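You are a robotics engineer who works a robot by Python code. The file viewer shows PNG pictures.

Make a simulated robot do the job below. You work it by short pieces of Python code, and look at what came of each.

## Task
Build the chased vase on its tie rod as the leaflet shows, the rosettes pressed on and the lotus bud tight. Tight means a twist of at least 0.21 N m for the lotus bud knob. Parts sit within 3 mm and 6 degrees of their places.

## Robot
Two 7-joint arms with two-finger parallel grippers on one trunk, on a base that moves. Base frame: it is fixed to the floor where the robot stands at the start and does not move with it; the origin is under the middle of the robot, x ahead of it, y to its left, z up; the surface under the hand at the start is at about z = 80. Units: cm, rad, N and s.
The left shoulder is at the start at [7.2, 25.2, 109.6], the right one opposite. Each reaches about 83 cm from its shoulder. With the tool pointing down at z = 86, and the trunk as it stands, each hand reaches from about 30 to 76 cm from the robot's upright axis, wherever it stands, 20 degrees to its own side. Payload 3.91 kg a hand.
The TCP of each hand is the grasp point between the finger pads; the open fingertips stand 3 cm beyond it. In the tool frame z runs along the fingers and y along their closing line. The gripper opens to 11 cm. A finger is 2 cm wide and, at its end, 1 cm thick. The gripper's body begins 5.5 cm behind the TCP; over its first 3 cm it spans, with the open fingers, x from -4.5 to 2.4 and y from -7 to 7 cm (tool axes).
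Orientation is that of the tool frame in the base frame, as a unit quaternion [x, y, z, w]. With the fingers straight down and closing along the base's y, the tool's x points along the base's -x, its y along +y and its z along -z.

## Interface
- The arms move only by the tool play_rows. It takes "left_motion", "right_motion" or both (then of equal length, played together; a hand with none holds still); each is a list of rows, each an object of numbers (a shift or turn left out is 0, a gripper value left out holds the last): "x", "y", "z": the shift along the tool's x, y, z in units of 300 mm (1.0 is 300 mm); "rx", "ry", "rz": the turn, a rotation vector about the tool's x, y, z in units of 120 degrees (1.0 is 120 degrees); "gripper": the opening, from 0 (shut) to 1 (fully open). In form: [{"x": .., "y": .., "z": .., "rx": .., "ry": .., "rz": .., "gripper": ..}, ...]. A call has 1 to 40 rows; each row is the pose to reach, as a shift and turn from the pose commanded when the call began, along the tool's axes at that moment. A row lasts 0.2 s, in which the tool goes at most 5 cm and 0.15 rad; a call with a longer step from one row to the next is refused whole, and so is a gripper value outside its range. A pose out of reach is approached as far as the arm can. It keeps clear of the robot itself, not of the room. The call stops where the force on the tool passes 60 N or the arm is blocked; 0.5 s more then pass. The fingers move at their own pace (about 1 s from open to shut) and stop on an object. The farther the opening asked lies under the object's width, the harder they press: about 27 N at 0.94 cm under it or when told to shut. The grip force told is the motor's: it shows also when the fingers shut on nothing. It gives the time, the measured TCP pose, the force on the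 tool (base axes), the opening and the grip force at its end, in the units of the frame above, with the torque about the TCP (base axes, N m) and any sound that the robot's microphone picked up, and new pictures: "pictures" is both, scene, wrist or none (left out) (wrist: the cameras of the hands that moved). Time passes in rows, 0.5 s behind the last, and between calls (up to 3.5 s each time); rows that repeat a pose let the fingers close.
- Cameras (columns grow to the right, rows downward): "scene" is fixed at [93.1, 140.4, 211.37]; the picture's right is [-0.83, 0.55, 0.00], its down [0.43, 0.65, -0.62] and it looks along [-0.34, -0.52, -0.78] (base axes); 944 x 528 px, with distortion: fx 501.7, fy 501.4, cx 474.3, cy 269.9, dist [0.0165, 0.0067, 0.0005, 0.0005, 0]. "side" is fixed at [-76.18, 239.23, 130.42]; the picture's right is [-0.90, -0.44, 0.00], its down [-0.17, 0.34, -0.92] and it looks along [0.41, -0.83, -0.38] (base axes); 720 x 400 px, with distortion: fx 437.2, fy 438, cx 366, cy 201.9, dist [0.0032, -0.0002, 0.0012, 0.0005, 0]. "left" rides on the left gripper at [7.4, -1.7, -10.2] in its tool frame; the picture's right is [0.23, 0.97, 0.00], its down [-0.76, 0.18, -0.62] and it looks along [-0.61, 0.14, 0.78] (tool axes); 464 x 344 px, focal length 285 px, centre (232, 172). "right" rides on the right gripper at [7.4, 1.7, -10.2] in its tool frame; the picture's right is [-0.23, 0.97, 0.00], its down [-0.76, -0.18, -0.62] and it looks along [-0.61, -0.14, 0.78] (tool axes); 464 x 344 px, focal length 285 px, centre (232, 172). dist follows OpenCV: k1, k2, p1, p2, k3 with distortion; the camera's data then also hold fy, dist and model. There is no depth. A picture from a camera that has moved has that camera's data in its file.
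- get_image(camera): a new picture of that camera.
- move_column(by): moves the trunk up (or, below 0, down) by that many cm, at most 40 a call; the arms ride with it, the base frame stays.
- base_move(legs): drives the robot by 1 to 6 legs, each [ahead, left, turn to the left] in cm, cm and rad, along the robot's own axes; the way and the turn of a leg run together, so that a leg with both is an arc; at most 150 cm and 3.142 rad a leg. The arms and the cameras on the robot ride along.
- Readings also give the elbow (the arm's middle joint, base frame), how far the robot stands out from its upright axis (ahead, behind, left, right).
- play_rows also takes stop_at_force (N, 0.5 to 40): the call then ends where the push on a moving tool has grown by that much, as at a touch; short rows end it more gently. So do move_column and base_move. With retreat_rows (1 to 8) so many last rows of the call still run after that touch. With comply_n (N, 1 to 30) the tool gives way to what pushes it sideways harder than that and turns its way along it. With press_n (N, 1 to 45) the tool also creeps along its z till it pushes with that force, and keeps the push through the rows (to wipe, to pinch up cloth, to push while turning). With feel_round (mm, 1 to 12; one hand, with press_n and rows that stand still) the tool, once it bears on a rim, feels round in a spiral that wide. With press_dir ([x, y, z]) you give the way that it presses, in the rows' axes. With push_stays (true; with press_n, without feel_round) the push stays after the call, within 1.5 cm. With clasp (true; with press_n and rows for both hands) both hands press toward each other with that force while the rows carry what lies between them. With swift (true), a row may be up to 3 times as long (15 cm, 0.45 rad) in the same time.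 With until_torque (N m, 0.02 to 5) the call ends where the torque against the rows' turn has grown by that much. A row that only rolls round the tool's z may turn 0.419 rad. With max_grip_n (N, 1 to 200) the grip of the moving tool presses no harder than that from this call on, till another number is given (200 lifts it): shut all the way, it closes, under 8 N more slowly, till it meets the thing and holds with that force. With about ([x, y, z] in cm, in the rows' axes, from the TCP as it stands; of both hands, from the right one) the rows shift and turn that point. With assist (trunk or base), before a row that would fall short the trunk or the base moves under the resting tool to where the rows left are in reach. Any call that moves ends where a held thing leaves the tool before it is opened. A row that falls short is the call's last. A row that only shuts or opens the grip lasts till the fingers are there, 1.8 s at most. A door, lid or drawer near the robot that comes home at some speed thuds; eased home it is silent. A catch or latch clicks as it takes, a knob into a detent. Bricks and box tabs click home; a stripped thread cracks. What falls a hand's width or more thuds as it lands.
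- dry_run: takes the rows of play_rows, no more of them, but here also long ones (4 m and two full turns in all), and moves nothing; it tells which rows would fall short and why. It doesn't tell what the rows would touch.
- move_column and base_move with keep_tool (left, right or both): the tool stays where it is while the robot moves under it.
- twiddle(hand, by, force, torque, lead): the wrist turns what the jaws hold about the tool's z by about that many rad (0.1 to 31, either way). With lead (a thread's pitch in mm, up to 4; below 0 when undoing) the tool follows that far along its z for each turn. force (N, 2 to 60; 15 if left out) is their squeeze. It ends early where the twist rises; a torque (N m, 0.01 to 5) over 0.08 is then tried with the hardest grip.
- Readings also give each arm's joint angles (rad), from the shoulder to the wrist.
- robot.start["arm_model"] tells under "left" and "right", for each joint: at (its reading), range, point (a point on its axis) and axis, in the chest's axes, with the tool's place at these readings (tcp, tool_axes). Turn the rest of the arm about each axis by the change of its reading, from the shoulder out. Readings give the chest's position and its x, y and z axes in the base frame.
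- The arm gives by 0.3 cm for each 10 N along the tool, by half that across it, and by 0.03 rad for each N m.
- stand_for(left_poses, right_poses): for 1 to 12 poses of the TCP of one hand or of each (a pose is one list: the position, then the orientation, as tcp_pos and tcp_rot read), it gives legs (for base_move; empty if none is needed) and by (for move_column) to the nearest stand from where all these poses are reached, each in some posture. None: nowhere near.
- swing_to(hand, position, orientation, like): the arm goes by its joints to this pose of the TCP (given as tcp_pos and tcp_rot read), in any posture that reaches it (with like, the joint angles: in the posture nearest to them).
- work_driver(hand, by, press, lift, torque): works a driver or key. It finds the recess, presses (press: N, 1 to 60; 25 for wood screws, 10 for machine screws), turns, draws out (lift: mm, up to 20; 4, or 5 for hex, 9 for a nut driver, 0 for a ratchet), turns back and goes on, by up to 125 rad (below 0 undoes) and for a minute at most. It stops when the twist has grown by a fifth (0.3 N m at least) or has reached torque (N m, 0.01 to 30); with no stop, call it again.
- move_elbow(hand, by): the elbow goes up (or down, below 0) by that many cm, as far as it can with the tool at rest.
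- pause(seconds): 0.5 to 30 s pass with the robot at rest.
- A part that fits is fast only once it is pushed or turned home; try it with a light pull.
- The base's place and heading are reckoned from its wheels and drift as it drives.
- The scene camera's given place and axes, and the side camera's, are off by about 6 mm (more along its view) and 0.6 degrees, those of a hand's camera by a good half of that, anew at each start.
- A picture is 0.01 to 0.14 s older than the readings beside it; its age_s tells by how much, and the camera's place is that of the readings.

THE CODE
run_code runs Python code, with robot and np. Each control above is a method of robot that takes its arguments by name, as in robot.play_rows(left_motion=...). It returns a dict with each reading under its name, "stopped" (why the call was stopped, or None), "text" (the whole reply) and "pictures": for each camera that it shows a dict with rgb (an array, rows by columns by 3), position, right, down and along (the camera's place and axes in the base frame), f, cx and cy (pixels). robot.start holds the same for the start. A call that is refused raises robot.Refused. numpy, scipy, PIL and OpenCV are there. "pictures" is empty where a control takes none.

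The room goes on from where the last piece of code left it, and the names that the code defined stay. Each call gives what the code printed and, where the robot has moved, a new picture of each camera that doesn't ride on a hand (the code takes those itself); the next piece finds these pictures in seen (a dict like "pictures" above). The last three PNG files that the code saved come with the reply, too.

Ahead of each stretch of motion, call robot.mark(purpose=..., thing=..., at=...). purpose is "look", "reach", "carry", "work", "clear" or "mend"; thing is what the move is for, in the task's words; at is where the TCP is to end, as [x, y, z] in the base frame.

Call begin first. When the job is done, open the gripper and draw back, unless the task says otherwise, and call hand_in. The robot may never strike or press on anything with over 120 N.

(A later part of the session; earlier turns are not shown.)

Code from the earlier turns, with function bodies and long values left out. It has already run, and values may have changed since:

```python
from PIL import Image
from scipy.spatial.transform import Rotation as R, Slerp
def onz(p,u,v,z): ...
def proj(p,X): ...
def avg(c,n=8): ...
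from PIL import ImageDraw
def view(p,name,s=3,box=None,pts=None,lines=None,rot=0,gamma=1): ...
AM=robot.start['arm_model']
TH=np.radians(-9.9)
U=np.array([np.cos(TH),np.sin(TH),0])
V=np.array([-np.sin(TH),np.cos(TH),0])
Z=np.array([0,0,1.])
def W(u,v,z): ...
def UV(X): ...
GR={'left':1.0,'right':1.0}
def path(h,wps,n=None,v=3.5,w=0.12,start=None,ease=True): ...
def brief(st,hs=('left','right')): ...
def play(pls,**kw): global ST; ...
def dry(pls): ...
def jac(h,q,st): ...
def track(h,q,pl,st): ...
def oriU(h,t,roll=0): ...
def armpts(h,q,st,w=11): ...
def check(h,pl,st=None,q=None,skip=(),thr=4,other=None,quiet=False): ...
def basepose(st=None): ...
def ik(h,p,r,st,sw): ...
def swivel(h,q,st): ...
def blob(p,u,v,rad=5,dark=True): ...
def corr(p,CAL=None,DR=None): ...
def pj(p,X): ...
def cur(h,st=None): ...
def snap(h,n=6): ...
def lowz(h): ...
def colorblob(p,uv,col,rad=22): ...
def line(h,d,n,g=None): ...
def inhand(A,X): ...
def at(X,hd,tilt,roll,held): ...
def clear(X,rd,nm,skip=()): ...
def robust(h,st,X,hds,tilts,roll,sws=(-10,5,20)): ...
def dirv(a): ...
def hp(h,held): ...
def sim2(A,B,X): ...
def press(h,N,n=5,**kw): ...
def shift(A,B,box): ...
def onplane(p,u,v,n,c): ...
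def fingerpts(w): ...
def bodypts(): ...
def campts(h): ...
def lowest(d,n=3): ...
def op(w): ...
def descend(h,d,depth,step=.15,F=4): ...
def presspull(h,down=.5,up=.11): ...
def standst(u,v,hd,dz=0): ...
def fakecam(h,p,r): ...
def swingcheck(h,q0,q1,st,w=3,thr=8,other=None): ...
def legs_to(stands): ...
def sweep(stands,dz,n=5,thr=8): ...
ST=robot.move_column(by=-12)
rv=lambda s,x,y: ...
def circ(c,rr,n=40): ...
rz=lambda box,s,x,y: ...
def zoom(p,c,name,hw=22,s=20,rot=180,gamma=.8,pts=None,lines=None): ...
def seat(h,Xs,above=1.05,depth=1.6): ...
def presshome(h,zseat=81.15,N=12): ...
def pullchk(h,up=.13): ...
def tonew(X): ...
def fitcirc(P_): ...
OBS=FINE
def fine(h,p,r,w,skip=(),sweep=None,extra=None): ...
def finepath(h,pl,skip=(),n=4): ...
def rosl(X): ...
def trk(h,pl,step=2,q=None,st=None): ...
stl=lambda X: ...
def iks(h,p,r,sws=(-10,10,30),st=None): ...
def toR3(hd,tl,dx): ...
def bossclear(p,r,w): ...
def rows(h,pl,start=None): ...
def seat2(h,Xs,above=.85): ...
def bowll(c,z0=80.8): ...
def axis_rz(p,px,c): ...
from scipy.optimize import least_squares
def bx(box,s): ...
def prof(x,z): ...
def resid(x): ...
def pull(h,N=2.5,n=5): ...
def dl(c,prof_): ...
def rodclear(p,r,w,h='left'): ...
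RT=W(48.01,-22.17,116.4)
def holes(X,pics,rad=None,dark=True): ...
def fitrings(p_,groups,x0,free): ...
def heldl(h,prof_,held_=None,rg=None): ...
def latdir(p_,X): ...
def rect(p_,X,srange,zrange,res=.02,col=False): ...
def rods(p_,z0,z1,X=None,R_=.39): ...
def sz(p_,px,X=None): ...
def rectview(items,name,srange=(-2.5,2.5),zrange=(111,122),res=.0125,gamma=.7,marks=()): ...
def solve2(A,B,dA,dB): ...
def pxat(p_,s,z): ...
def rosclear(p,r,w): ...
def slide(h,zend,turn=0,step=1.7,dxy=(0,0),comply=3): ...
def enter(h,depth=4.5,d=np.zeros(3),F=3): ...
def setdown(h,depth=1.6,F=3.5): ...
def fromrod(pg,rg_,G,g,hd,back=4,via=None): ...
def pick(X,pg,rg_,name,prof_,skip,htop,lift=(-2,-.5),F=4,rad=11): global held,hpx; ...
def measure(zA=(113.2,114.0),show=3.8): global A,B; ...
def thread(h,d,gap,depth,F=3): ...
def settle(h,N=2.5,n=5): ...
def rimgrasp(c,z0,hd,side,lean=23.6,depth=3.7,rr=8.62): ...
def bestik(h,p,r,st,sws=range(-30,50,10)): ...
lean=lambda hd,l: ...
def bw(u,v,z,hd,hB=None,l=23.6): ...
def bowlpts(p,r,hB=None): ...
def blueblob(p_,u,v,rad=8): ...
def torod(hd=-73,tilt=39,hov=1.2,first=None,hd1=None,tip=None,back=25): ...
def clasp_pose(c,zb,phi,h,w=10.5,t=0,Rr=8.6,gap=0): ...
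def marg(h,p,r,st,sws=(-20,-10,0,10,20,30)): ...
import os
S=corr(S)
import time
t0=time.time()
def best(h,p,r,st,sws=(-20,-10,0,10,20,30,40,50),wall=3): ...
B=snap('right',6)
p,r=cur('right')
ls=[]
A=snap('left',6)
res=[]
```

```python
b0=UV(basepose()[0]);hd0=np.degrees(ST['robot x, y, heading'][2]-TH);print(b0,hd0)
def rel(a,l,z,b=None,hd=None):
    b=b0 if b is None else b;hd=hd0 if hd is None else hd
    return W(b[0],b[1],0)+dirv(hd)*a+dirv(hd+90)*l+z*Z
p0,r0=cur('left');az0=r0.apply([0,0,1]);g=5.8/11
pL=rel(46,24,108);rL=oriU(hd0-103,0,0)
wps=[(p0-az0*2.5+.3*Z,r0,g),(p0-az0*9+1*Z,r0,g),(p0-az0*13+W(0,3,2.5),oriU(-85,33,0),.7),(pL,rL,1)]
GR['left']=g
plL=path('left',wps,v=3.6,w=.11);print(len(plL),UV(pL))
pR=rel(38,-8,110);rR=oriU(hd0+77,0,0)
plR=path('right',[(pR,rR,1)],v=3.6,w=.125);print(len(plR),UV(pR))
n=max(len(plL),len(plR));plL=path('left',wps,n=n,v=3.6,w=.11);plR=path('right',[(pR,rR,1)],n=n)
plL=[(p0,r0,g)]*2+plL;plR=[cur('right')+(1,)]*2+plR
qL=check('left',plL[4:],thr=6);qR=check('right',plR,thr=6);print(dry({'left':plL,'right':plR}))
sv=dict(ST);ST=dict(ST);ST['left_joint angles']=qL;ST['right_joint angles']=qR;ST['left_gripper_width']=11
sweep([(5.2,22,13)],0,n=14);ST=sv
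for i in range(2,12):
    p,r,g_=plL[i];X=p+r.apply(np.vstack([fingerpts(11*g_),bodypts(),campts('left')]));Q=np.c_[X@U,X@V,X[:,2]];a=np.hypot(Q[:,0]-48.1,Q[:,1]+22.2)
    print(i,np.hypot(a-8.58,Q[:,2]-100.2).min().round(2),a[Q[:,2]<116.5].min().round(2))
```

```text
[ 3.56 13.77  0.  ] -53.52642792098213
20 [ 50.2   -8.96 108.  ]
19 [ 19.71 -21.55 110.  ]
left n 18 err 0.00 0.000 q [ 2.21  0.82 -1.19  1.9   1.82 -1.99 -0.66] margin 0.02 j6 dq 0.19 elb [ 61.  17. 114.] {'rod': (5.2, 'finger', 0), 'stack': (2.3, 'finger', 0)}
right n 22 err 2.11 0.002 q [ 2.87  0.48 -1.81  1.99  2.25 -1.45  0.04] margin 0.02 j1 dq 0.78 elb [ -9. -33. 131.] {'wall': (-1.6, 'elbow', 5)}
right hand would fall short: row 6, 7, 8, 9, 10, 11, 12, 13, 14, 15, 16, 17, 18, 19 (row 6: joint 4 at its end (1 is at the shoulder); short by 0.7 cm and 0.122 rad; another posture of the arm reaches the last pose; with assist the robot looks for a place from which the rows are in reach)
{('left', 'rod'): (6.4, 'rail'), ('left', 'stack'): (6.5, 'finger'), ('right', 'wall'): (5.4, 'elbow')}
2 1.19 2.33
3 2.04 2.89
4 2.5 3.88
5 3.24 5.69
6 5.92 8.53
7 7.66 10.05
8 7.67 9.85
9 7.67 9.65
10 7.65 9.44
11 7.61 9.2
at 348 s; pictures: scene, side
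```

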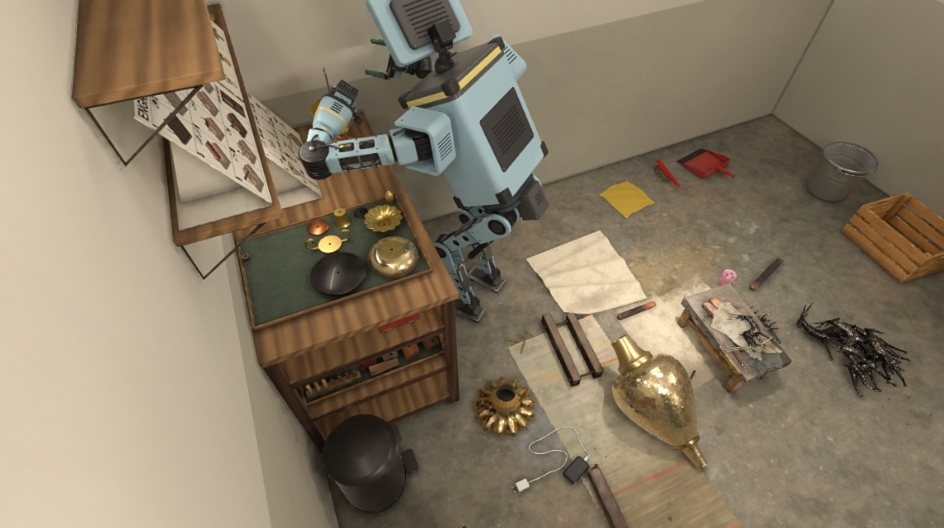

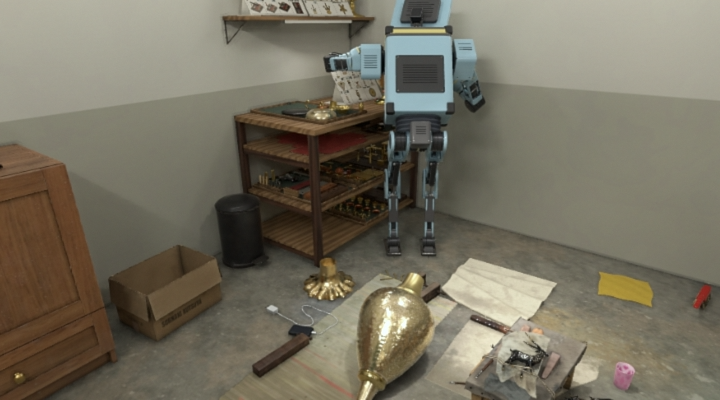

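```python
pL=W(47.5,-4,106);rL=oriU(-100,24,0)
wps=[(p0-az0*2.5+.3*Z,r0,g),(p0-az0*9+1*Z,r0,g),(pL,rL,.8)]
GR['left']=g
plL=[(p0,r0,g)]*2+path('left',wps,v=3.4,w=.11)
qL=check('left',plL[4:],thr=6);print(dry({'left':plL}))
sv=dict(ST);ST=dict(ST);ST['left_joint angles']=qL;ST['left_gripper_width']=9
sweep([(5.2,22,13)],0,n=24,thr=12);ST=sv
for i in range(2,len(plL)):
    p,r,g_=plL[i];X=p+r.apply(np.vstack([fingerpts(11*g_),bodypts(),campts('left')]));Q=np.c_[X@U,X@V,X[:,2]];a=np.hypot(Q[:,0]-48.1,Q[:,1]+22.2)
    print(i,np.hypot(a-8.58,Q[:,2]-100.2).min().round(2),a[Q[:,2]<116.5].min().round(2))
print(legs_to([(5.2,22,13)]))
```

```text
left n 8 err 0.00 0.000 q [ 2.12  1.2  -1.09  2.32  1.79 -1.54  0.35] margin 0.19 j4 dq 0.17 elb [ 61.  29. 112.] {'rod': (5.1, 'finger', 0), 'stack': (2.7, 'finger', 0)}
every row is in reach
{('left', 'stack'): (9.8, 'finger'), ('right', 'rod'): (7.8, 'elbow'), ('right', 'wall'): (8.0, 'elbow'), ('right', 'table'): (-3.3, 'elbow'), ('right', 'bud'): (8.9, 'fore'), ('right', 'stack'): (-0.3, 'elbow')}
2 1.14 2.3
3 2.06 2.87
4 2.8 3.76
5 2.89 5.33
6 2.6 7.13
7 3.41 9.08
8 4.5 11.16
9 5.99 13.38
10 7.32 15.02
11 7.95 15.74
[[-1.3859759152708986, 8.77824006570114, 1.1611052068118242]]
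at 348 s; pictures: scene, side
```

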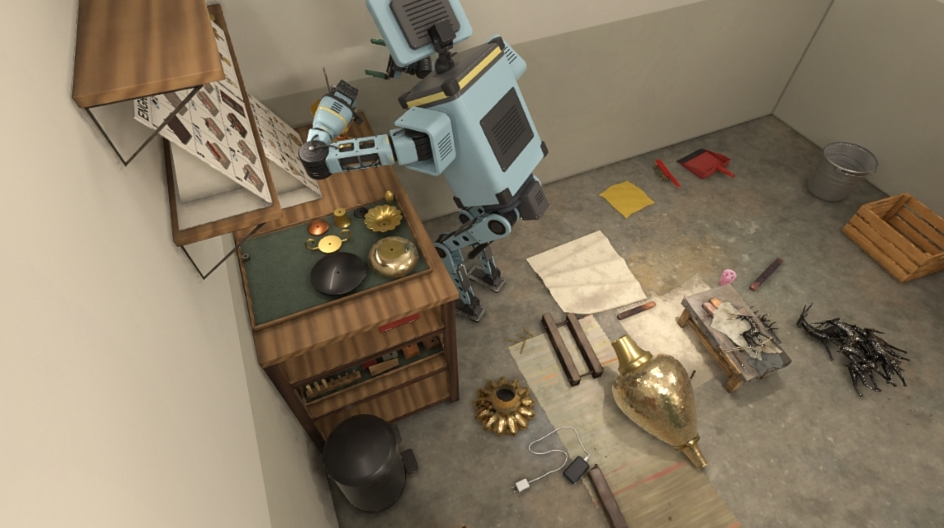

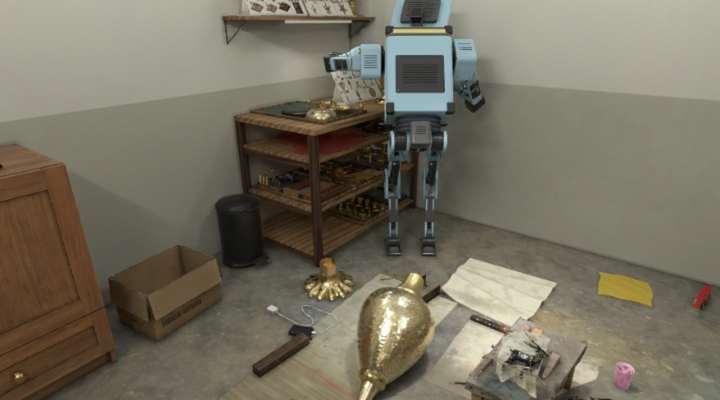

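```python
for (u,v,hd,dz) in [(5.2,22,13,0),(5.2,25,13,0),(5.2,25,17,-4)]:
    st=standst(u,v,hd,dz)
    for zb in (80.8,88):
      for h in ('left','right'):
        for sw in (-10,0,10,20,30):
          for q in ik(h,*clasp_pose((66.04,42.45),zb,90,h,11),st,sw):
            if q[2]<0 and q[5]<.3 and zb==80.8 and h=='right':
                c=clear(*armpts(h,q,st,11));rg=np.array(AM[h]['range']);print(v,hd,h,sw,q.round(2),np.minimum(q-rg[:,0],rg[:,1]-q).min().round(2),UV(jac(h,q,st)[3][3]).round(),c['rod'],c['stack'],c['leaflet'])
```

```text
22 13 right -10 [ 1.92  0.   -1.46  0.87  1.36 -1.54 -0.48] 0.41 [ 49.   9. 104.] (23.9, 'upper') (16.1, 'elbow') (10.0, 'fore')
22 13 right 0 [ 1.99  0.01 -1.62  0.87  1.52 -1.47 -0.47] 0.41 [ 49.   9. 106.] (23.8, 'upper') (16.5, 'elbow') (10.6, 'fore')
22 13 right 10 [ 2.06 -0.   -1.78  0.87  1.68 -1.39 -0.48] 0.4 [ 49.   9. 108.] (23.9, 'upper') (17.3, 'elbow') (11.3, 'fore')
22 13 right 20 [ 2.13 -0.02 -1.94  0.87  1.84 -1.32 -0.49] 0.38 [ 49.  10. 110.] (24.2, 'upper') (18.0, 'upper') (12.2, 'fore')
22 13 right 30 [ 2.19 -0.05 -2.09  0.87  2.   -1.24 -0.52] 0.35 [ 49.  11. 111.] (24.7, 'upper') (18.8, 'upper') (13.0, 'fore')
25 13 right -10 [ 1.91  0.11 -1.45  1.02  1.36 -1.56 -0.45] 0.45 [ 50.   9. 104.] (23.5, 'elbow') (15.5, 'elbow') (9.3, 'fore')
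25 13 right 0 [ 1.99  0.12 -1.61  1.02  1.51 -1.47 -0.44] 0.52 [ 50.   9. 106.] (23.5, 'elbow') (16.0, 'elbow') (10.0, 'fore')
25 13 right 10 [ 2.07  0.11 -1.78  1.02  1.66 -1.38 -0.44] 0.51 [ 50.   9. 108.] (23.8, 'elbow') (16.9, 'elbow') (10.8, 'fore')
25 13 right 20 [ 2.15  0.08 -1.94  1.02  1.82 -1.29 -0.46] 0.49 [ 50.   9. 110.] (24.4, 'elbow') (18.3, 'elbow') (11.8, 'fore')
25 13 right 30 [ 2.23  0.05 -2.1   1.02  1.98 -1.21 -0.48] 0.45 [ 50.  10. 112.] (25.3, 'elbow') (19.8, 'upper') (12.8, 'fore')
25 17 right -10 [ 2.03  0.28 -1.41  1.25  1.4  -1.64 -0.32] 0.37 [ 54.   7. 101.] (22.2, 'elbow') (13.9, 'elbow') (6.4, 'fore')
25 17 right 0 [ 2.13  0.29 -1.59  1.25  1.54 -1.53 -0.31] 0.48 [ 54.   7. 104.] (22.1, 'elbow') (14.1, 'elbow') (7.3, 'fore')
25 17 right 10 [ 2.24  0.28 -1.76  1.25  1.68 -1.43 -0.32] 0.58 [ 54.   7. 107.] (22.4, 'elbow') (15.1, 'elbow') (8.4, 'fore')
25 17 right 20 [ 2.33  0.25 -1.93  1.25  1.82 -1.32 -0.33] 0.63 [ 53.   8. 110.] (23.0, 'elbow') (16.6, 'upper') (9.6, 'fore')
25 17 right 30 [ 2.42  0.21 -2.09  1.25  1.97 -1.22 -0.37] 0.47 [ 53.   9. 112.] (23.9, 'elbow') (17.8, 'upper') (11.0, 'fore')
at 348 s; pictures: none, as the robot has not moved
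```

```python
def sweepq(h,q,S0,S1,dz=0,n=12,w=11):
    res={}
    for s in np.linspace(0,1,n+1):
        st=standst(*(np.array(S0)+s*(np.array(S1)-S0)),dz)
        for k,x in clear(*armpts(h,q,st,w)).items():
            if k not in res or x[0]<res[k][0]:res[k]=x
    return res
def pathq(h,q,pl,st):
    tr=track(h,q,pl,st);res={};rg=np.array(AM[h]['range'])
    for qq,e,er in tr:
        for k,x in clear(*armpts(h,qq,st,11)).items():
            if k not in res or x[0]<res[k][0]:res[k]=x
    qs=np.array([t[0] for t in tr]);return tr[-1][0],res,float(np.minimum(qs-rg[:,0],rg[:,1]-qs).min(1)[2:].min()),max(t[1] for t in tr)
mn=lambda d:min(d.items(),key=lambda x:x[1][0])
SP=(5.2,24,13);stP=standst(*SP,0);S0=(b0[0],b0[1],hd0);t0=time.time();out=[]
rng=np.random.default_rng(0)
for it in range(110):
    a,l,z=rng.uniform(38,50),rng.uniform(0,20),rng.uniform(96,114);hh,tt=rng.uniform(55,95),rng.uniform(10,70);ro=rng.uniform(-50,0)
    pR=rel(a,l,z);rR=oriU(hd0+hh,tt,ro)
    pl=path('right',[(pR,rR,1)],n=10)
    q,c1,m,e=pathq('right',ST['right_joint angles'],pl,ST)
    if e>.1:continue
    c2=sweepq('right',q,S0,SP)
    out.append((min(mn(c1)[1][0],mn(c2)[1][0]),round(m,2),np.round([a,l,z,hh,tt,ro]).tolist(),mn(c1),mn(c2),q.round(2).tolist(),round(swivel('right',q,ST))))
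out.sort(key=lambda x:-x[0])
for o in out[:12]:print(o)
print(time.time()-t0)
```

```text
(5.2, 0.02, [43.0, 20.0, 113.0, 61.0, 45.0, -15.0], ('rod', (5.2, 'finger')), ('rod', (6.3, 'finger')), [1.74, -0.38, -0.73, 1.71, 0.71, -1.83, 0.11], -56)
(5.0, 0.02, [43.0, 18.0, 106.0, 78.0, 22.0, -24.0], ('rod', (5.0, 'finger')), ('stack', (5.5, 'finger')), [1.8, -0.36, -0.8, 1.47, 1.0, -1.99, -0.31], -51)
(4.9, 0.02, [41.0, 15.0, 108.0, 84.0, 15.0, -32.0], ('wall', (5.9, 'elbow')), ('stack', (4.9, 'elbow')), [1.96, -0.25, -0.91, 1.52, 1.31, -1.99, -0.41], -36)
(4.7, 0.02, [43.0, 15.0, 109.0, 92.0, 17.0, -14.0], ('rod', (4.7, 'finger')), ('stack', (5.1, 'elbow')), [1.96, -0.25, -0.85, 1.43, 1.3, -1.99, -0.31], -40)
(4.6, 0.02, [44.0, 18.0, 113.0, 69.0, 44.0, -34.0], ('rod', (4.6, 'finger')), ('rod', (5.5, 'finger')), [1.7, -0.38, -0.62, 1.7, 0.78, -1.88, -0.42], -64)
(4.6, 0.1, [40.0, 19.0, 112.0, 88.0, 39.0, -38.0], ('wall', (5.8, 'elbow')), ('stack', (4.6, 'elbow')), [1.83, -0.3, -0.75, 1.62, 1.15, -1.78, -0.6], -50)
(4.6, 0.02, [40.0, 15.0, 108.0, 72.0, 18.0, -17.0], ('stack', (7.3, 'finger')), ('stack', (4.6, 'elbow')), [1.93, -0.24, -0.9, 1.62, 1.24, -1.99, 0.1], -37)
(4.5, 0.05, [44.0, 17.0, 105.0, 74.0, 25.0, -42.0], ('rod', (4.5, 'finger')), ('rod', (4.8, 'rail')), [1.72, -0.31, -0.78, 1.55, 0.93, -1.95, -0.62], -54)
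(4.5, 0.02, [43.0, 15.0, 105.0, 62.0, 28.0, -21.0], ('rod', (4.5, 'finger')), ('stack', (4.6, 'finger')), [1.69, -0.28, -0.8, 1.69, 0.86, -1.99, -0.01], -53)
(4.4, 0.02, [39.0, 15.0, 111.0, 71.0, 28.0, -36.0], ('wall', (7.4, 'elbow')), ('stack', (4.4, 'elbow')), [1.88, -0.28, -0.8, 1.72, 1.13, -1.99, -0.21], -44)
(3.8, 0.02, [44.0, 20.0, 110.0, 67.0, 26.0, -7.0], ('rod', (3.8, 'finger')), ('rod', (5.1, 'finger')), [1.89, -0.38, -0.78, 1.43, 0.97, -1.93, 0.15], -48)
(3.6, 0.02, [40.0, 13.0, 110.0, 79.0, 21.0, -44.0], ('wall', (4.6, 'elbow')), ('stack', (3.6, 'elbow')), [1.93, -0.19, -0.83, 1.66, 1.3, -1.99, -0.5], -40)
14.453036308288574
at 348 s; pictures: none, as the robot has not moved
```

```python
pL=W(49.5,-5,105.5);rL=oriU(-100,24,0)
wps=[(p0-az0*2.5+.3*Z,r0,g),(p0-az0*9+1*Z,r0,g),(p0-az0*12+3*Z+W(0,.5,0),oriU(-78,36,0),g)]
GR['left']=g
robot.mark(purpose='clear',thing='grey cylinder',at=(p0-az0*12+3*Z).tolist())
plL=[(p0,r0,g)]*3+path('left',wps,v=2.6,w=.11)
check('left',plL[4:],thr=6)
play({'left':plL})
A=snap('left',8);B=snap('right',8)
view(A,'a.png',2.5,rot=180,gamma=.8,lines=dl(W(48.1,-22.25,0),[(8.58,100.2)]));view(B,'b.png',2,rot=-90,gamma=.8)
print(ST['text'][-400:])
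```

```text
left n 7 err 0.00 0.000 q [ 2.2   0.9  -1.13  2.25  1.45 -1.56  0.92] margin 0.23 j4 dq 0.11 elb [ 61.  19. 114.] {'rod': (3.3, 'motor', 0), 'stack': (-1.5, 'finger', 0)}
t 351.0 stopped: None
left pos [ 42.57 -20.72 109.98] uv [ 45.5  -13.09 109.98] F [-0.7, -0.3, 0.0] M [0.01, 0.02, -0.02] w 5.85 g 0.1 elbow uv [ 61.65  19.51 113.45] q [2.185, 0.904, -1.117, 2.253, 1.449, -1.56, 0.915]
  > left joints allow a turn about the tool's z of: [3.84, -2.094]
571, 2.407, 0.305, -0.59, -1.042]
right_elbow: [-16.29, -26.99, 85.49]
left joints allow a turn about the tool's z of: [3.84, -2.094]
trunk travel left (down, up): [-36.2, 15.3]
robot x, y, heading: [5.87, 12.95, -1.107]
stands out: [50.6, 30.3, 57.0, 45.7]
chest position: [8.62, 8.14, 110.85]
chest axes: [[0.389, -0.7758, -0.4968], [0.8939, 0.4483, 0.0], [0.2227, -0.4441, 0.8679]]
stops so far: 2
at 351 s; pictures: scene, side, a.png, b.png
```

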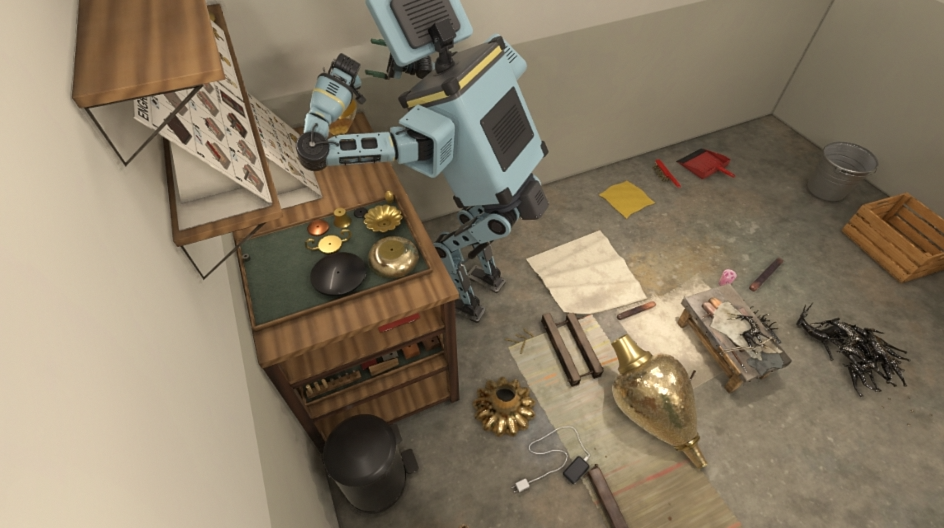

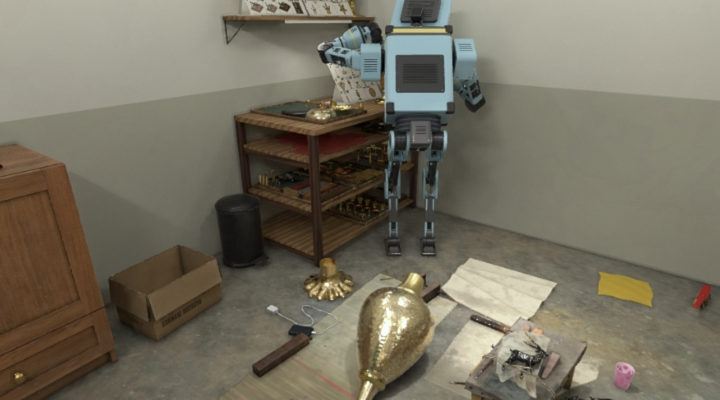

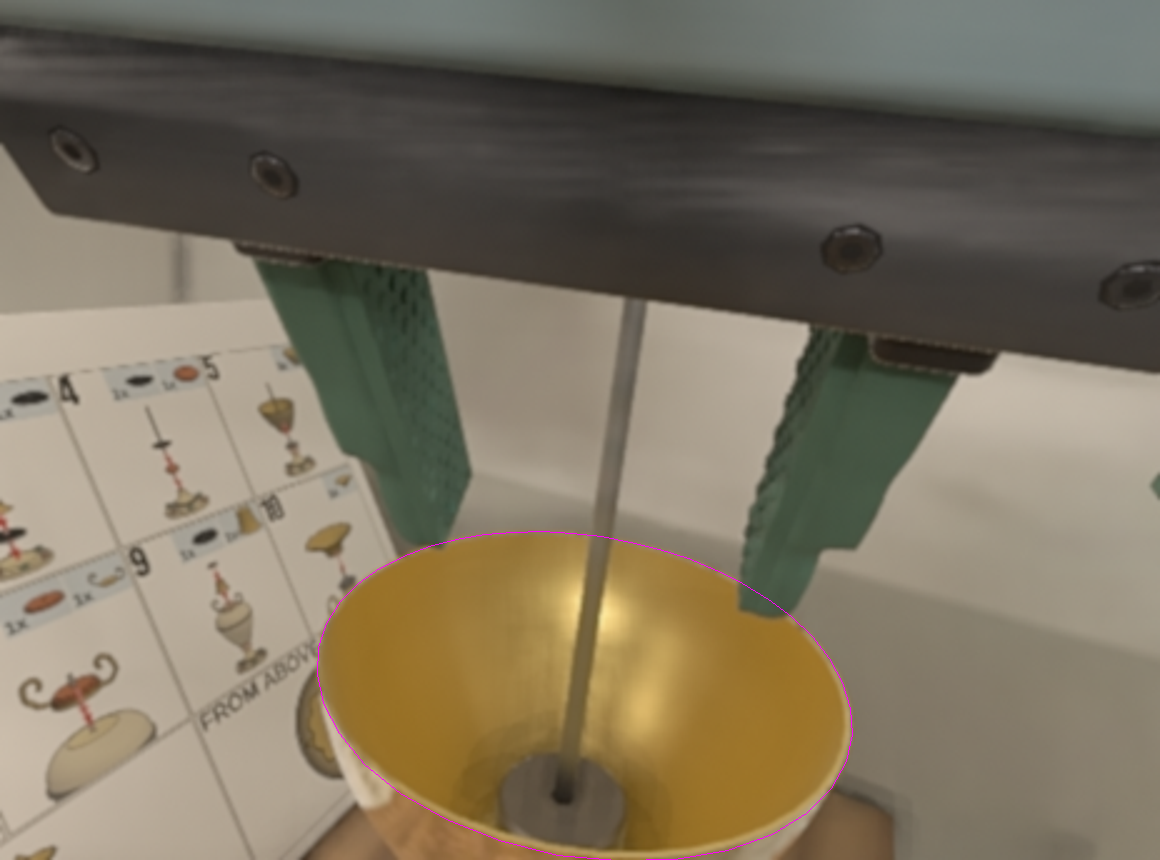

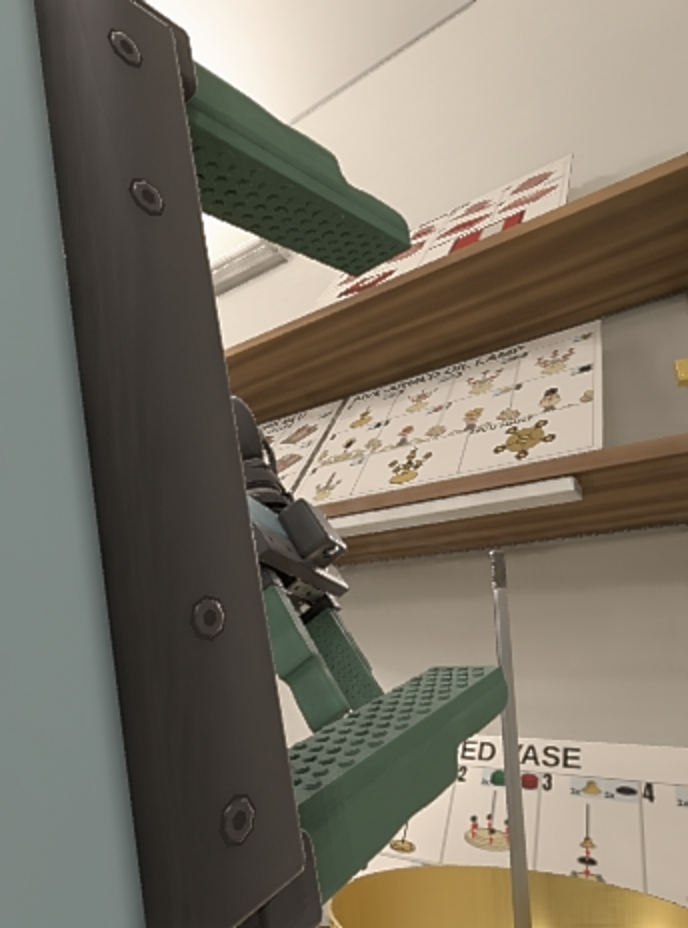

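```python
from scipy.ndimage import map_coordinates,gaussian_filter1d
def edges(p_,c,rr,angs,hw=3.0,sign=0,ch=None,minc=6):
    """sub-pixel edge points near the projected circle; sign>0: brighter outside"""
    im=np.asarray(p_['rgb'],float);out=[]
    for a in angs:
        x=proj(p_,c+rr*dirv(a))[0];t=proj(p_,c+rr*dirv(a+.5))[0]-x;t/=np.linalg.norm(t);n=np.array([t[1],-t[0]])
        if n@(proj(p_,c+(rr+.1)*dirv(a))[0]-x)<0:n=-n
        s=np.arange(-hw-1,hw+1.01,.1);P=x+s[:,None]*n
        if P.min()<1 or P[:,0].max()>im.shape[1]-2 or P[:,1].max()>im.shape[0]-2:continue
        v=np.mean([[map_coordinates(im[...,k],(P+t*o)[:,::-1].T,order=1) for k in range(3)] for o in(-1,0,1)],0)
        d=gaussian_filter1d(v,5,axis=1,order=1)*10
        gq=np.linalg.norm(d,axis=0) if sign==0 else sign*(d.mean(0) if ch is None else np.array(ch)@d)
        gq[:10]=0;gq[-10:]=0;i=gq.argmax()
        if gq[i]>minc and 10<i<len(s)-11:out.append((a,P[i],gq[i]))
    return out
def fitc(obs,c,rr,free='uvr',show=True):
    """obs: list of (pic,edge list). pixel-space residuals"""
    q=UV(c);d0=dict(u=q[0],v=q[1],z=q[2],r=rr)
    def res(x):
        d=dict(d0);d.update(zip(free,x));o=[];cc=W(d['u'],d['v'],d['z'])
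        for p_,E in obs:
            for a,px,_ in E:
                X=onz(p_,*px,d['z']);e=X-cc;e/=np.linalg.norm(e);x0=proj(p_,cc+e*d['r'])[0];t=proj(p_,cc+e*d['r']+np.cross(Z,e)*.05)[0]-x0;t/=np.linalg.norm(t)
                o.append((px-x0)@[t[1],-t[0]])
        return np.array(o)
    f=least_squares(res,[d0[k] for k in free],loss='soft_l1',f_scale=.25);d=dict(d0);d.update(zip(free,f.x))
    if show:print({k:round(float(v),3) for k,v in d.items()},'n',len(f.fun),'med %.2f p90 %.2f'%(np.median(np.abs(f.fun)),np.percentile(np.abs(f.fun),90)))
    return W(d['u'],d['v'],d['z']),d['r']
def showedges(p_,E,name,s=2.5,rot=180,lines=None,gamma=.7):
    view(p_,name,s,gamma=gamma,lines=lines);im=Image.open(name);d=ImageDraw.Draw(im)
    for a,px,_ in E:x,y=(px+.5)*s;d.ellipse((x-2,y-2,x+2,y+2),outline=(0,255,255))
    im.rotate(rot,expand=True).save(name)
cb=W(48.1,-22.25,100.2)
EA=edges(A,cb,8.58,list(range(-170,-135,4))+list(range(-105,-40,4))+list(range(-15,40,4))+list(range(150,190,4)),hw=2.5)
EB=edges(B,cb,8.58,range(-60,120,4),hw=3)
cb1,rb1=fitc([(A,EA)],cb,8.58,'uvz');fitc([(A,EA),(B,EB)],cb,8.58,'uvzr')
for z in (101,104,107,110,113,115):
    try:
        a=rods(A,z,z+1);b=rods(B,z,z+1);print(z,a,b,UV(RT+solve2(A,B,a[0],b[0]))[:2].round(3))
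    except Exception as e:print(z,e)
hc=blob(A,*proj(A,W(48.1,-22.25,93.8))[0],rad=8);print(hc,sz(A,hc))
showedges(A,EA,'a.png');showedges(B,EB,'b.png',2,rot=-90)
A_bowl=A;B_bowl=B
```

```text
{'u': 48.147, 'v': -22.284, 'z': 100.093, 'r': 8.58} n 47 med 0.42 p90 1.30
{'u': 48.029, 'v': -21.972, 'z': 100.361, 'r': 8.423} n 84 med 0.33 p90 1.40
101 (np.float64(-0.1), np.float64(0.36)) (np.float64(-0.06), np.float64(0.36)) [ 48.09 -22.08]
104 (np.float64(-0.08), np.float64(0.36)) (np.float64(-0.04), np.float64(0.36)) [ 48.07 -22.1 ]
107 (np.float64(-0.1), np.float64(0.36)) (np.float64(-0.03), np.float64(0.37)) [ 48.09 -22.11]
110 (np.float64(-0.1), np.float64(0.36)) (np.float64(0.0), np.float64(0.36)) [ 48.1  -22.14]
113 (np.float64(-0.04), np.float64(0.44)) (np.float64(-0.03), np.float64(0.37)) [ 48.04 -22.13]
115 (np.float64(0.4), np.float64(0.4)) (np.float64(0.01), np.float64(0.37)) [ 47.64 -22.32]
(np.float64(238.132738521256), np.float64(26.533121309937638)) (-0.12, 93.99)
at 351 s; pictures: a.png, b.png
```

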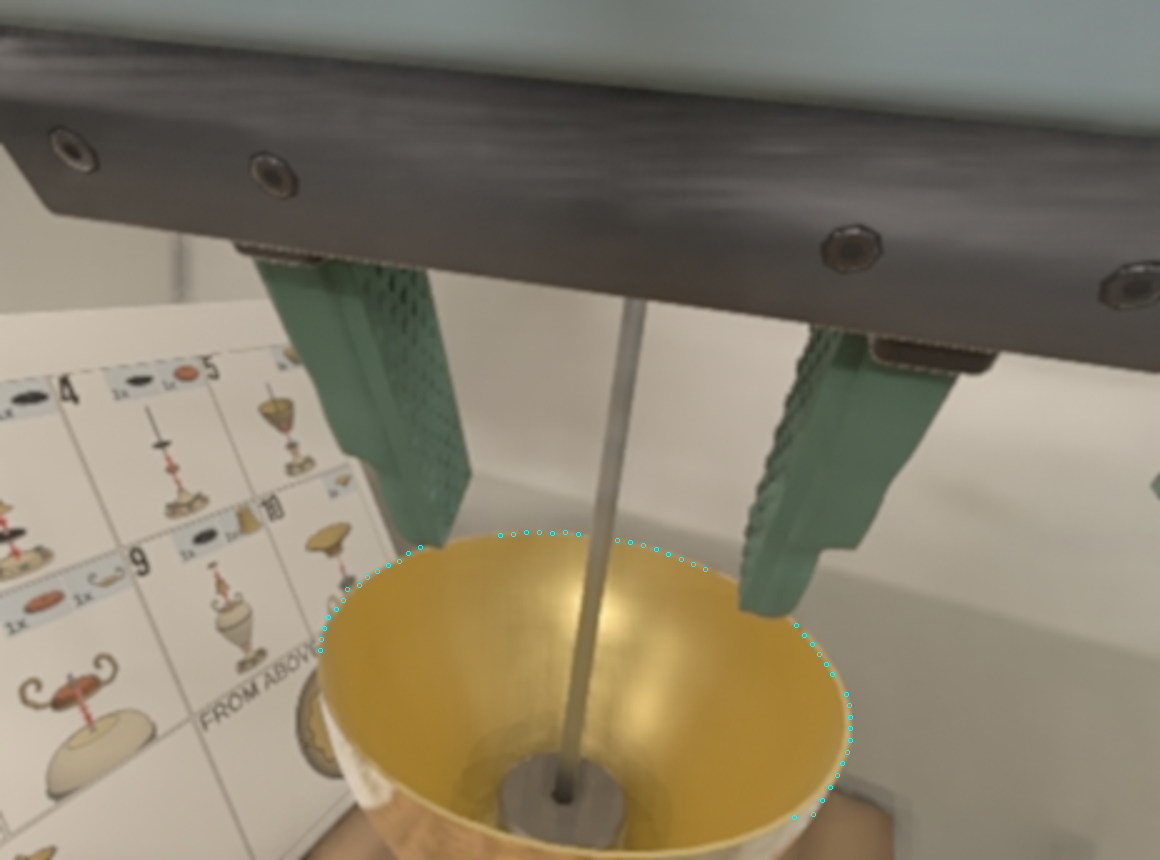

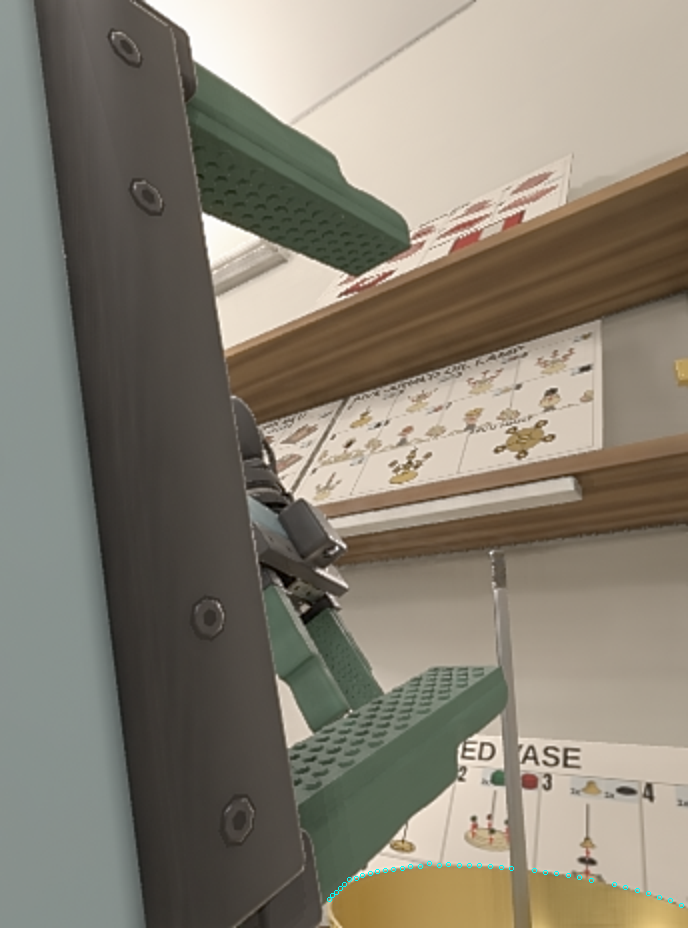

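```python
S1=(4.8,23.5,-22)
rs={h:sweepq(h,ST[h+'_joint angles'],S0,S1,n=16) for h in('left','right')}
for h in rs:print(h,{k:x for k,x in rs[h].items() if x[0]<9})
lg=legs_to([S1]);print(lg)
st1=standst(*S1,0)
cH=rel(53,8,0,S1[:2],S1[2]);cH=UV(cH)[:2];print(cH)
phi1=90-(13-S1[2])
for h in('left','right'):
    pt_,rt_=clasp_pose(cH,94,phi1,h,11,gap=2)
    J,t_,Rt_,_=jac(h,ST[h+'_joint angles'],st1)
    pl=path(h,[(pt_,rt_,1)],start=(t_,R.from_matrix(Rt_)));q,c1,m,e=pathq(h,ST[h+'_joint angles'],pl,st1)
    print(h,len(pl),UV(t_).round(),UV(pt_).round(),q.round(2),m,e,{k:x for k,x in c1.items() if x[0]<7},swivel(h,q,st1))
    print({k:x for k,x in sweepq(h,q,S1,SP).items() if x[0]<9})
```

```text
left {'stack': (8.4, 'finger')}
right {'wall': (8.9, 'elbow'), 'table': (8.9, 'fore'), 'stack': (6.3, 'finger')}
[[-5.040855017189528, 8.56427922998, 0.5502399686138089]]
[56.94 11.06]
left 15 [ 54.  22. 110.] [62. 19. 97.] [ 2.09  0.59 -1.37  1.59  1.57 -1.77 -0.79] 0.24068795309728386 0.0034337943535225307 {} -8.454236493610061
{}
right 20 [ 46.   2. 113.] [51.  3. 97.] [ 1.89  0.15 -1.1   1.53  1.33 -1.99 -0.06] 0.018999999999999906 0.018644432462221944 {'rod': (6.7, 'fore'), 'table': (4.0, 'elbow'), 'stack': (2.3, 'fore')} -26.4248353363154
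{'rod': (6.7, 'fore'), 'leaflet': (8.7, 'finger'), 'stack': (0.0, 'elbow')}
at 351 s; pictures: none, as the robot has not moved
```

```python
def remap(p,r,Sa,Sb):
    Rz=R.from_euler('z',Sb[2]-Sa[2],degrees=True);return W(Sb[0],Sb[1],0)+Rz.apply(p-W(Sa[0],Sa[1],0)),Rz*r
CD=(66.04,42.45)
for S1 in [(4.8,23.5,-22),(4.8,23.8,-16)]:
    st1=standst(*S1,0);print(S1,{k:x for k,x in sweepq('right',ST['right_joint angles'],S0,S1,n=16).items() if x[0]<9})
    for h in('right','left'):
        pt_,rt_=remap(*clasp_pose((CD[0]-1,CD[1]),90,90,h,11,gap=1.5),SP,S1)
        for sw in ((10,25) if h=='right' else (10,)):
            for q in ik(h,pt_,rt_,st1,sw):
                if q[2]<0 and q[5]<.3:
                    print(h,sw,UV(pt_).round(),q.round(2));swingcheck(h,ST[h+'_joint angles'],q,st1,w=11,other=armpts('left' if h=='right' else 'right',ST[('left' if h=='right' else 'right')+'_joint angles'],st1))
                    print({k:x for k,x in sweepq(h,q,S1,SP).items() if x[0]<7})
```

```text
(4.8, 23.5, -22) {'wall': (8.9, 'elbow'), 'table': (8.9, 'fore'), 'stack': (6.3, 'finger')}
right 10 [59. -3. 93.] [ 2.22  0.16 -1.72  1.12  1.74 -1.51 -0.39]
{'rod': (3.3, 'fore', 24), 'table': (5.1, 'finger', 17), 'leaflet': (1.5, 'finger', 19), 'wash': (6.8, 'finger', 14), 'neck': (6.5, 'finger', 13), 'stack': (-1.5, 'fore', 15)} [[46.0, 2.0, 113.0], [55.0, 9.0, 103.0], [58.0, 11.0, 94.0], [59.0, 6.0, 89.0], [59.0, -3.0, 93.0]]
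{'rod': (3.3, 'fore'), 'leaflet': (-0.1, 'finger'), 'neck': (6.5, 'finger'), 'h1': (6.4, 'finger'), 'h2': (6.4, 'finger'), 'stack': (5.3, 'cam')}
right 25 [59. -3. 93.] [ 2.35  0.12 -1.96  1.12  1.96 -1.37 -0.43]
{'rod': (4.1, 'fore', 24), 'table': (3.8, 'finger', 16), 'leaflet': (1.6, 'finger', 20), 'dish': (6.0, 'finger', 13), 'wash': (4.4, 'finger', 15), 'bud': (7.7, 'finger', 13), 'neck': (6.1, 'finger', 13), 'stack': (-0.8, 'fore', 14), 'other': (6.0, '', 8)} [[46.0, 2.0, 113.0], [53.0, 11.0, 103.0], [56.0, 14.0, 92.0], [57.0, 8.0, 87.0], [59.0, -3.0, 93.0]]
{'rod': (4.1, 'fore'), 'leaflet': (-0.1, 'finger'), 'neck': (6.5, 'finger'), 'h1': (6.4, 'finger'), 'h2': (6.4, 'finger'), 'stack': (5.3, 'cam')}
left 10 [70. 12. 93.] [ 2.22  0.28 -1.74  1.03  1.74 -1.52 -1.07]
{'leaflet': (3.8, 'rail', 24), 'neck': (7.2, 'finger', 24)} [[54.0, 22.0, 110.0], [59.0, 18.0, 106.0], [62.0, 15.0, 101.0], [66.0, 13.0, 96.0], [70.0, 12.0, 93.0]]
{'leaflet': (3.8, 'rail')}
(4.8, 23.8, -16) {'wall': (8.9, 'elbow'), 'table': (5.9, 'fore'), 'stack': (6.2, 'finger')}
right 10 [62.  3. 93.] [ 2.22  0.16 -1.72  1.12  1.74 -1.51 -0.39]
{'rod': (5.7, 'fore', 24), 'table': (4.1, 'elbow', 5), 'leaflet': (0.3, 'finger', 23), 'dish': (6.3, 'finger', 13), 'wash': (5.1, 'finger', 16), 'neck': (3.0, 'finger', 14), 'stack': (-1.1, 'fore', 14)} [[48.0, 6.0, 113.0], [56.0, 14.0, 103.0], [59.0, 17.0, 94.0], [60.0, 12.0, 89.0], [62.0, 3.0, 93.0]]
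{'rod': (5.7, 'fore'), 'leaflet': (0.0, 'finger'), 'neck': (6.5, 'finger'), 'h1': (6.4, 'finger'), 'h2': (6.4, 'finger')}
right 25 [62.  3. 93.] [ 2.35  0.12 -1.96  1.12  1.96 -1.37 -0.43]
{'rod': (6.6, 'fore', 24), 'table': (3.8, 'finger', 16), 'leaflet': (0.3, 'finger', 23), 'dish': (2.7, 'finger', 14), 'wash': (3.6, 'finger', 16), 'neck': (3.8, 'finger', 17), 'cudome': (5.9, 'finger', 18), 'stack': (-0.1, 'fore', 13), 'other': (6.0, '', 8)} [[48.0, 6.0, 113.0], [54.0, 17.0, 103.0], [56.0, 20.0, 92.0], [58.0, 14.0, 87.0], [62.0, 3.0, 93.0]]
{'rod': (6.6, 'fore'), 'leaflet': (0.0, 'finger'), 'neck': (6.5, 'finger'), 'h1': (6.4, 'finger'), 'h2': (6.4, 'finger')}
left 10 [70. 19. 93.] [ 2.22  0.28 -1.74  1.03  1.74 -1.52 -1.07]
{'neck': (7.5, 'finger', 23)} [[54.0, 28.0, 110.0], [59.0, 24.0, 106.0], [63.0, 21.0, 101.0], [67.0, 19.0, 96.0], [70.0, 19.0, 93.0]]
{}
at 351 s; pictures: none, as the robot has not moved
```

```python
for S1 in [(4.8,23.5,-24)]:
  st1=standst(*S1,0)
  for (a,l,zb) in [(50,6,101),(50,6,105),(52,10,103),(48,10,103),(54,10,105)]:
    cH=UV(rel(a,l,0,S1[:2],S1[2]))[:2];phi1=90-(13-S1[2]);print('--',a,l,zb)
    for h in('right','left'):
        pt_,rt_=clasp_pose(cH,zb,phi1,h,11,gap=2)
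        J,t_,Rt_,_=jac(h,ST[h+'_joint angles'],st1)
        pl=path(h,[(pt_,rt_,1)],start=(t_,R.from_matrix(Rt_)));q,c1,m,e=pathq(h,ST[h+'_joint angles'],pl,st1)
        c2=sweepq(h,q,S1,SP)
        pl=path(h,[clasp_pose(CD,80.8,90,h,11,gap=1)+(1,)],start=remap(pt_,rt_,S1,SP));q3,c3,m3,e3=pathq(h,q,pl,stP)
        print(h,q.round(2),'sw %.0f'%swivel(h,q,st1),round(m,2),round(e,2),mn(c1),mn(c2),'|',q3.round(2),round(m3,2),round(swivel(h,q3,stP)),c3['stack'],c3['leaflet'])
```

```text
-- 50 6 101
right [ 2.08  0.24 -1.15  1.64  1.59 -1.99  0.05] sw -18 0.02 0.02 ('stack', (5.3, 'fore')) ('stack', (4.0, 'elbow')) | [ 1.86  0.11 -1.36  1.02  1.28 -1.61 -0.46] 0.12 -16 (11.5, 'elbow') (9.1, 'fore')
left [ 2.19  0.55 -1.3   1.64  1.68 -1.89 -0.68] sw -10 0.12 0.0 ('leaflet', (9.4, 'finger')) ('leaflet', (9.4, 'finger')) | [ 1.93  0.23 -1.46  0.92  1.4  -1.53 -1.11] 0.22 -8 (60.3, 'motor') (43.8, 'motor')
-- 50 6 105
right [ 2.2   0.23 -1.18  1.58  1.68 -1.99  0.04] sw -14 0.02 0.01 ('stack', (5.2, 'elbow')) ('rod', (5.6, 'elbow')) | [ 1.89  0.11 -1.41  1.02  1.33 -1.58 -0.45] 0.11 -12 (12.2, 'elbow') (9.2, 'fore')
left [ 2.25  0.52 -1.26  1.58  1.72 -1.95 -0.69] sw -11 0.05 0.0 ('shelf', (9.0, 'fore')) ('shelf', (9.0, 'fore')) | [ 1.93  0.23 -1.46  0.92  1.4  -1.53 -1.11] 0.16 -8 (60.5, 'motor') (43.8, 'motor')
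-- 52 10 103
right [ 2.15  0.1  -1.16  1.43  1.56 -1.99 -0.01] sw -17 0.02 0.02 ('stack', (4.0, 'elbow')) ('stack', (6.9, 'elbow')) | [ 1.87  0.11 -1.36  1.02  1.28 -1.6  -0.46] 0.11 -15 (13.6, 'elbow') (9.1, 'fore')
left [ 2.21  0.6  -1.28  1.56  1.67 -1.93 -0.81] sw -12 0.08 0.0 ('shelf', (6.9, 'wrist')) ('shelf', (6.7, 'wrist')) | [ 1.93  0.23 -1.45  0.92  1.39 -1.53 -1.11] 0.18 -8 (61.9, 'motor') (44.1, 'motor')
-- 48 10 103
right [ 2.14  0.13 -1.16  1.59  1.63 -1.99  0.14] sw -16 0.02 0.01 ('stack', (4.3, 'elbow')) ('stack', (6.5, 'elbow')) | [ 1.87  0.11 -1.38  1.02  1.3  -1.59 -0.46] 0.1 -14 (12.9, 'elbow') (9.1, 'fore')
left [ 2.2   0.67 -1.25  1.73  1.72 -1.94 -0.69] sw -12 0.07 0.0 ('shelf', (9.9, 'fore')) ('shelf', (9.9, 'fore')) | [ 1.92  0.23 -1.45  0.92  1.39 -1.54 -1.11] 0.17 -9 (61.8, 'motor') (44.1, 'motor')
-- 54 10 105
right [ 2.21  0.08 -1.18  1.3   1.58 -1.99 -0.09] sw -15 0.02 0.02 ('stack', (3.8, 'elbow')) ('rod', (7.2, 'fore')) | [ 1.88  0.11 -1.38  1.02  1.3  -1.59 -0.46] 0.11 -14 (14.1, 'elbow') (9.1, 'fore')
left [ 2.25  0.55 -1.28  1.43  1.66 -1.96 -0.88] sw -12 0.05 0.0 ('shelf', (4.7, 'wrist')) ('shelf', (4.4, 'wrist')) | [ 1.93  0.23 -1.45  0.92  1.39 -1.53 -1.11] 0.16 -8 (61.9, 'motor') (44.1, 'motor')
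at 351 s; pictures: none, as the robot has not moved
```

```python
S1=(4.8,23.8,-27)
robot.mark(purpose='reach',thing='big black disc',at=W(CD[0],CD[1],84).tolist())
ST=robot.base_move(legs=legs_to([S1]));brief(ST,['left','right'])
def stand():
    b=UV(basepose()[0]);return (b[0],b[1],float(np.degrees(ST['robot x, y, heading'][2]-TH)))
S1=stand();print(S1,ST['stopped'])
cH=UV(rel(50,8,0,S1[:2],S1[2]))[:2];phi1=90-(13-S1[2])
tg={h:clasp_pose(cH,103,phi1,h,11,gap=2)+(1,) for h in('left','right')}
n=max(len(path(h,[tg[h]],w=.13)) for h in tg);pls={h:path(h,[tg[h]],n=n) for h in tg}
for h in tg:
    q=check(h,pls[h],thr=7);print(mn(sweepq(h,q,S1,SP)))
print(dry(pls))
```

```text
t 352.8 stopped: None
left pos [ 56.57   8.39 110.1 ] uv [ 54.29  17.99 110.1 ] F [-0.7, -0.8, 0.2] M [-0.03, -0.01, 0.01] w 5.85 g 0.0 elbow uv [ 54.23  54.61 113.28] q [2.185, 0.904, -1.117, 2.253, 1.449, -1.562, 0.915]
right pos [ 43.65  -9.46 113.61] uv [ 44.63  -1.81 113.61] F [-0.6, 0.1, -0.5] M [0.02, 0.02, 0.02] w 10.97 g 0.1 elbow uv [ 10.52 -21.31  85.36] q [1.087, 0.449, -0.571, 2.407, 0.305, -0.59, -1.042]
(np.float64(5.280612287177908), np.float64(23.893683974483835), -27.514144022042757) None
left n 19 err 0.00 0.000 q [ 2.2   0.59 -1.27  1.64  1.69 -1.92 -0.71] margin 0.09 j6 dq 0.11 elb [ 56.  44. 114.] {}
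('shelf', (8.8, 'fore'))
right n 19 err 0.01 0.000 q [ 2.13  0.18 -1.16  1.58  1.61 -1.99  0.07] margin 0.02 j6 dq 0.19 elb [ 28. -20. 112.] {'stack': (6.4, 'fore', 9)}
('stack', (5.7, 'elbow'))
every row is in reach
at 353 s; pictures: scene, side
```

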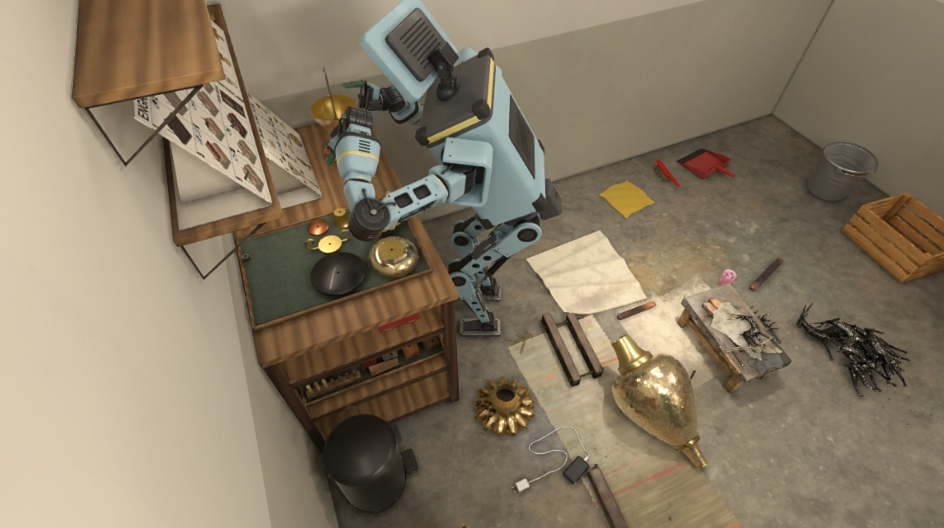

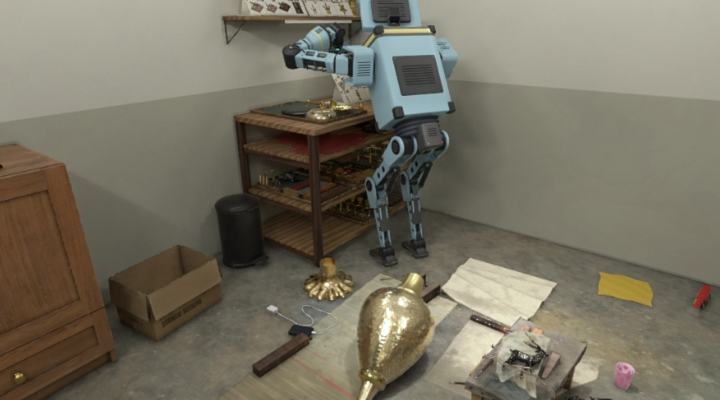

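```python
S_rod=avg('scene',16);S_rod['hand']='scene';S_rod=corr(S_rod)
def mutual(pls,st=None):
    st=st or ST;tr={h:track(h,st[h+'_joint angles'],pls[h],st) for h in pls};o=[]
    for (ql,_,_),(qr,_,_) in zip(tr['left'],tr['right']):
        a=armpts('left',ql,st,11);b=armpts('right',qr,st,11);D=np.linalg.norm(a[0][:,None]-b[0][None],axis=2)-a[1][:,None]-b[1][None];k=np.unravel_index(D.argmin(),D.shape);o.append((round(float(D.min()),1),a[2][k[0]],b[2][k[1]]))
    return min(o)
m=mutual(pls);print(m)
if m[0]>2:
    robot.mark(purpose='reach',thing='big black disc',at=W(CD[0],CD[1],84).tolist())
    play(pls)
    for h in pls:print(h,{k:x for k,x in sweepq(h,ST[h+'_joint angles'],S1,SP,n=20).items() if x[0]<9})
    A=snap('left',6);B=snap('right',6)
    ls=[l for k,o in OBS.items() for l in dl(W(o[0],o[1],0),[(o[2],81.3)])]
    view(A,'a.png',2,rot=180,gamma=.8,lines=ls);view(B,'b.png',2,rot=180,gamma=.8,lines=ls)
```

```text
(10.0, 'motor', 'motor')
t 357.5 stopped: None
left pos [ 61.2    4.68 106.08] uv [ 59.48  15.13 106.08] F [-0.4, 0.4, -1.2] M [-0.02, 0.02, -0.02] w 10.93 g 0.2 elbow uv [ 55.93  44.72 116.51] q [2.309, 0.606, -1.433, 1.635, 1.773, -1.815, -0.737]
right pos [ 46.53  -7.26 105.81] uv [ 47.09   0.85 105.81] F [1.1, -0.4, 0.7] M [0.01, 0.0, -0.02] w 10.97 g 0.1 elbow uv [ 28.11 -19.66 111.81] q [2.1, 0.175, -1.131, 1.583, 1.588, -2.012, 0.075]
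  > left joints allow a turn about the tool's z of: [2.269, -3.84]
  > right joints allow a turn about the tool's z of: [2.967, -2.967]
left {'shelf': (8.5, 'fore')}
right {'rod': (6.3, 'elbow'), 'stack': (4.9, 'elbow')}
at 358 s; pictures: scene, side, a.png, b.png
```

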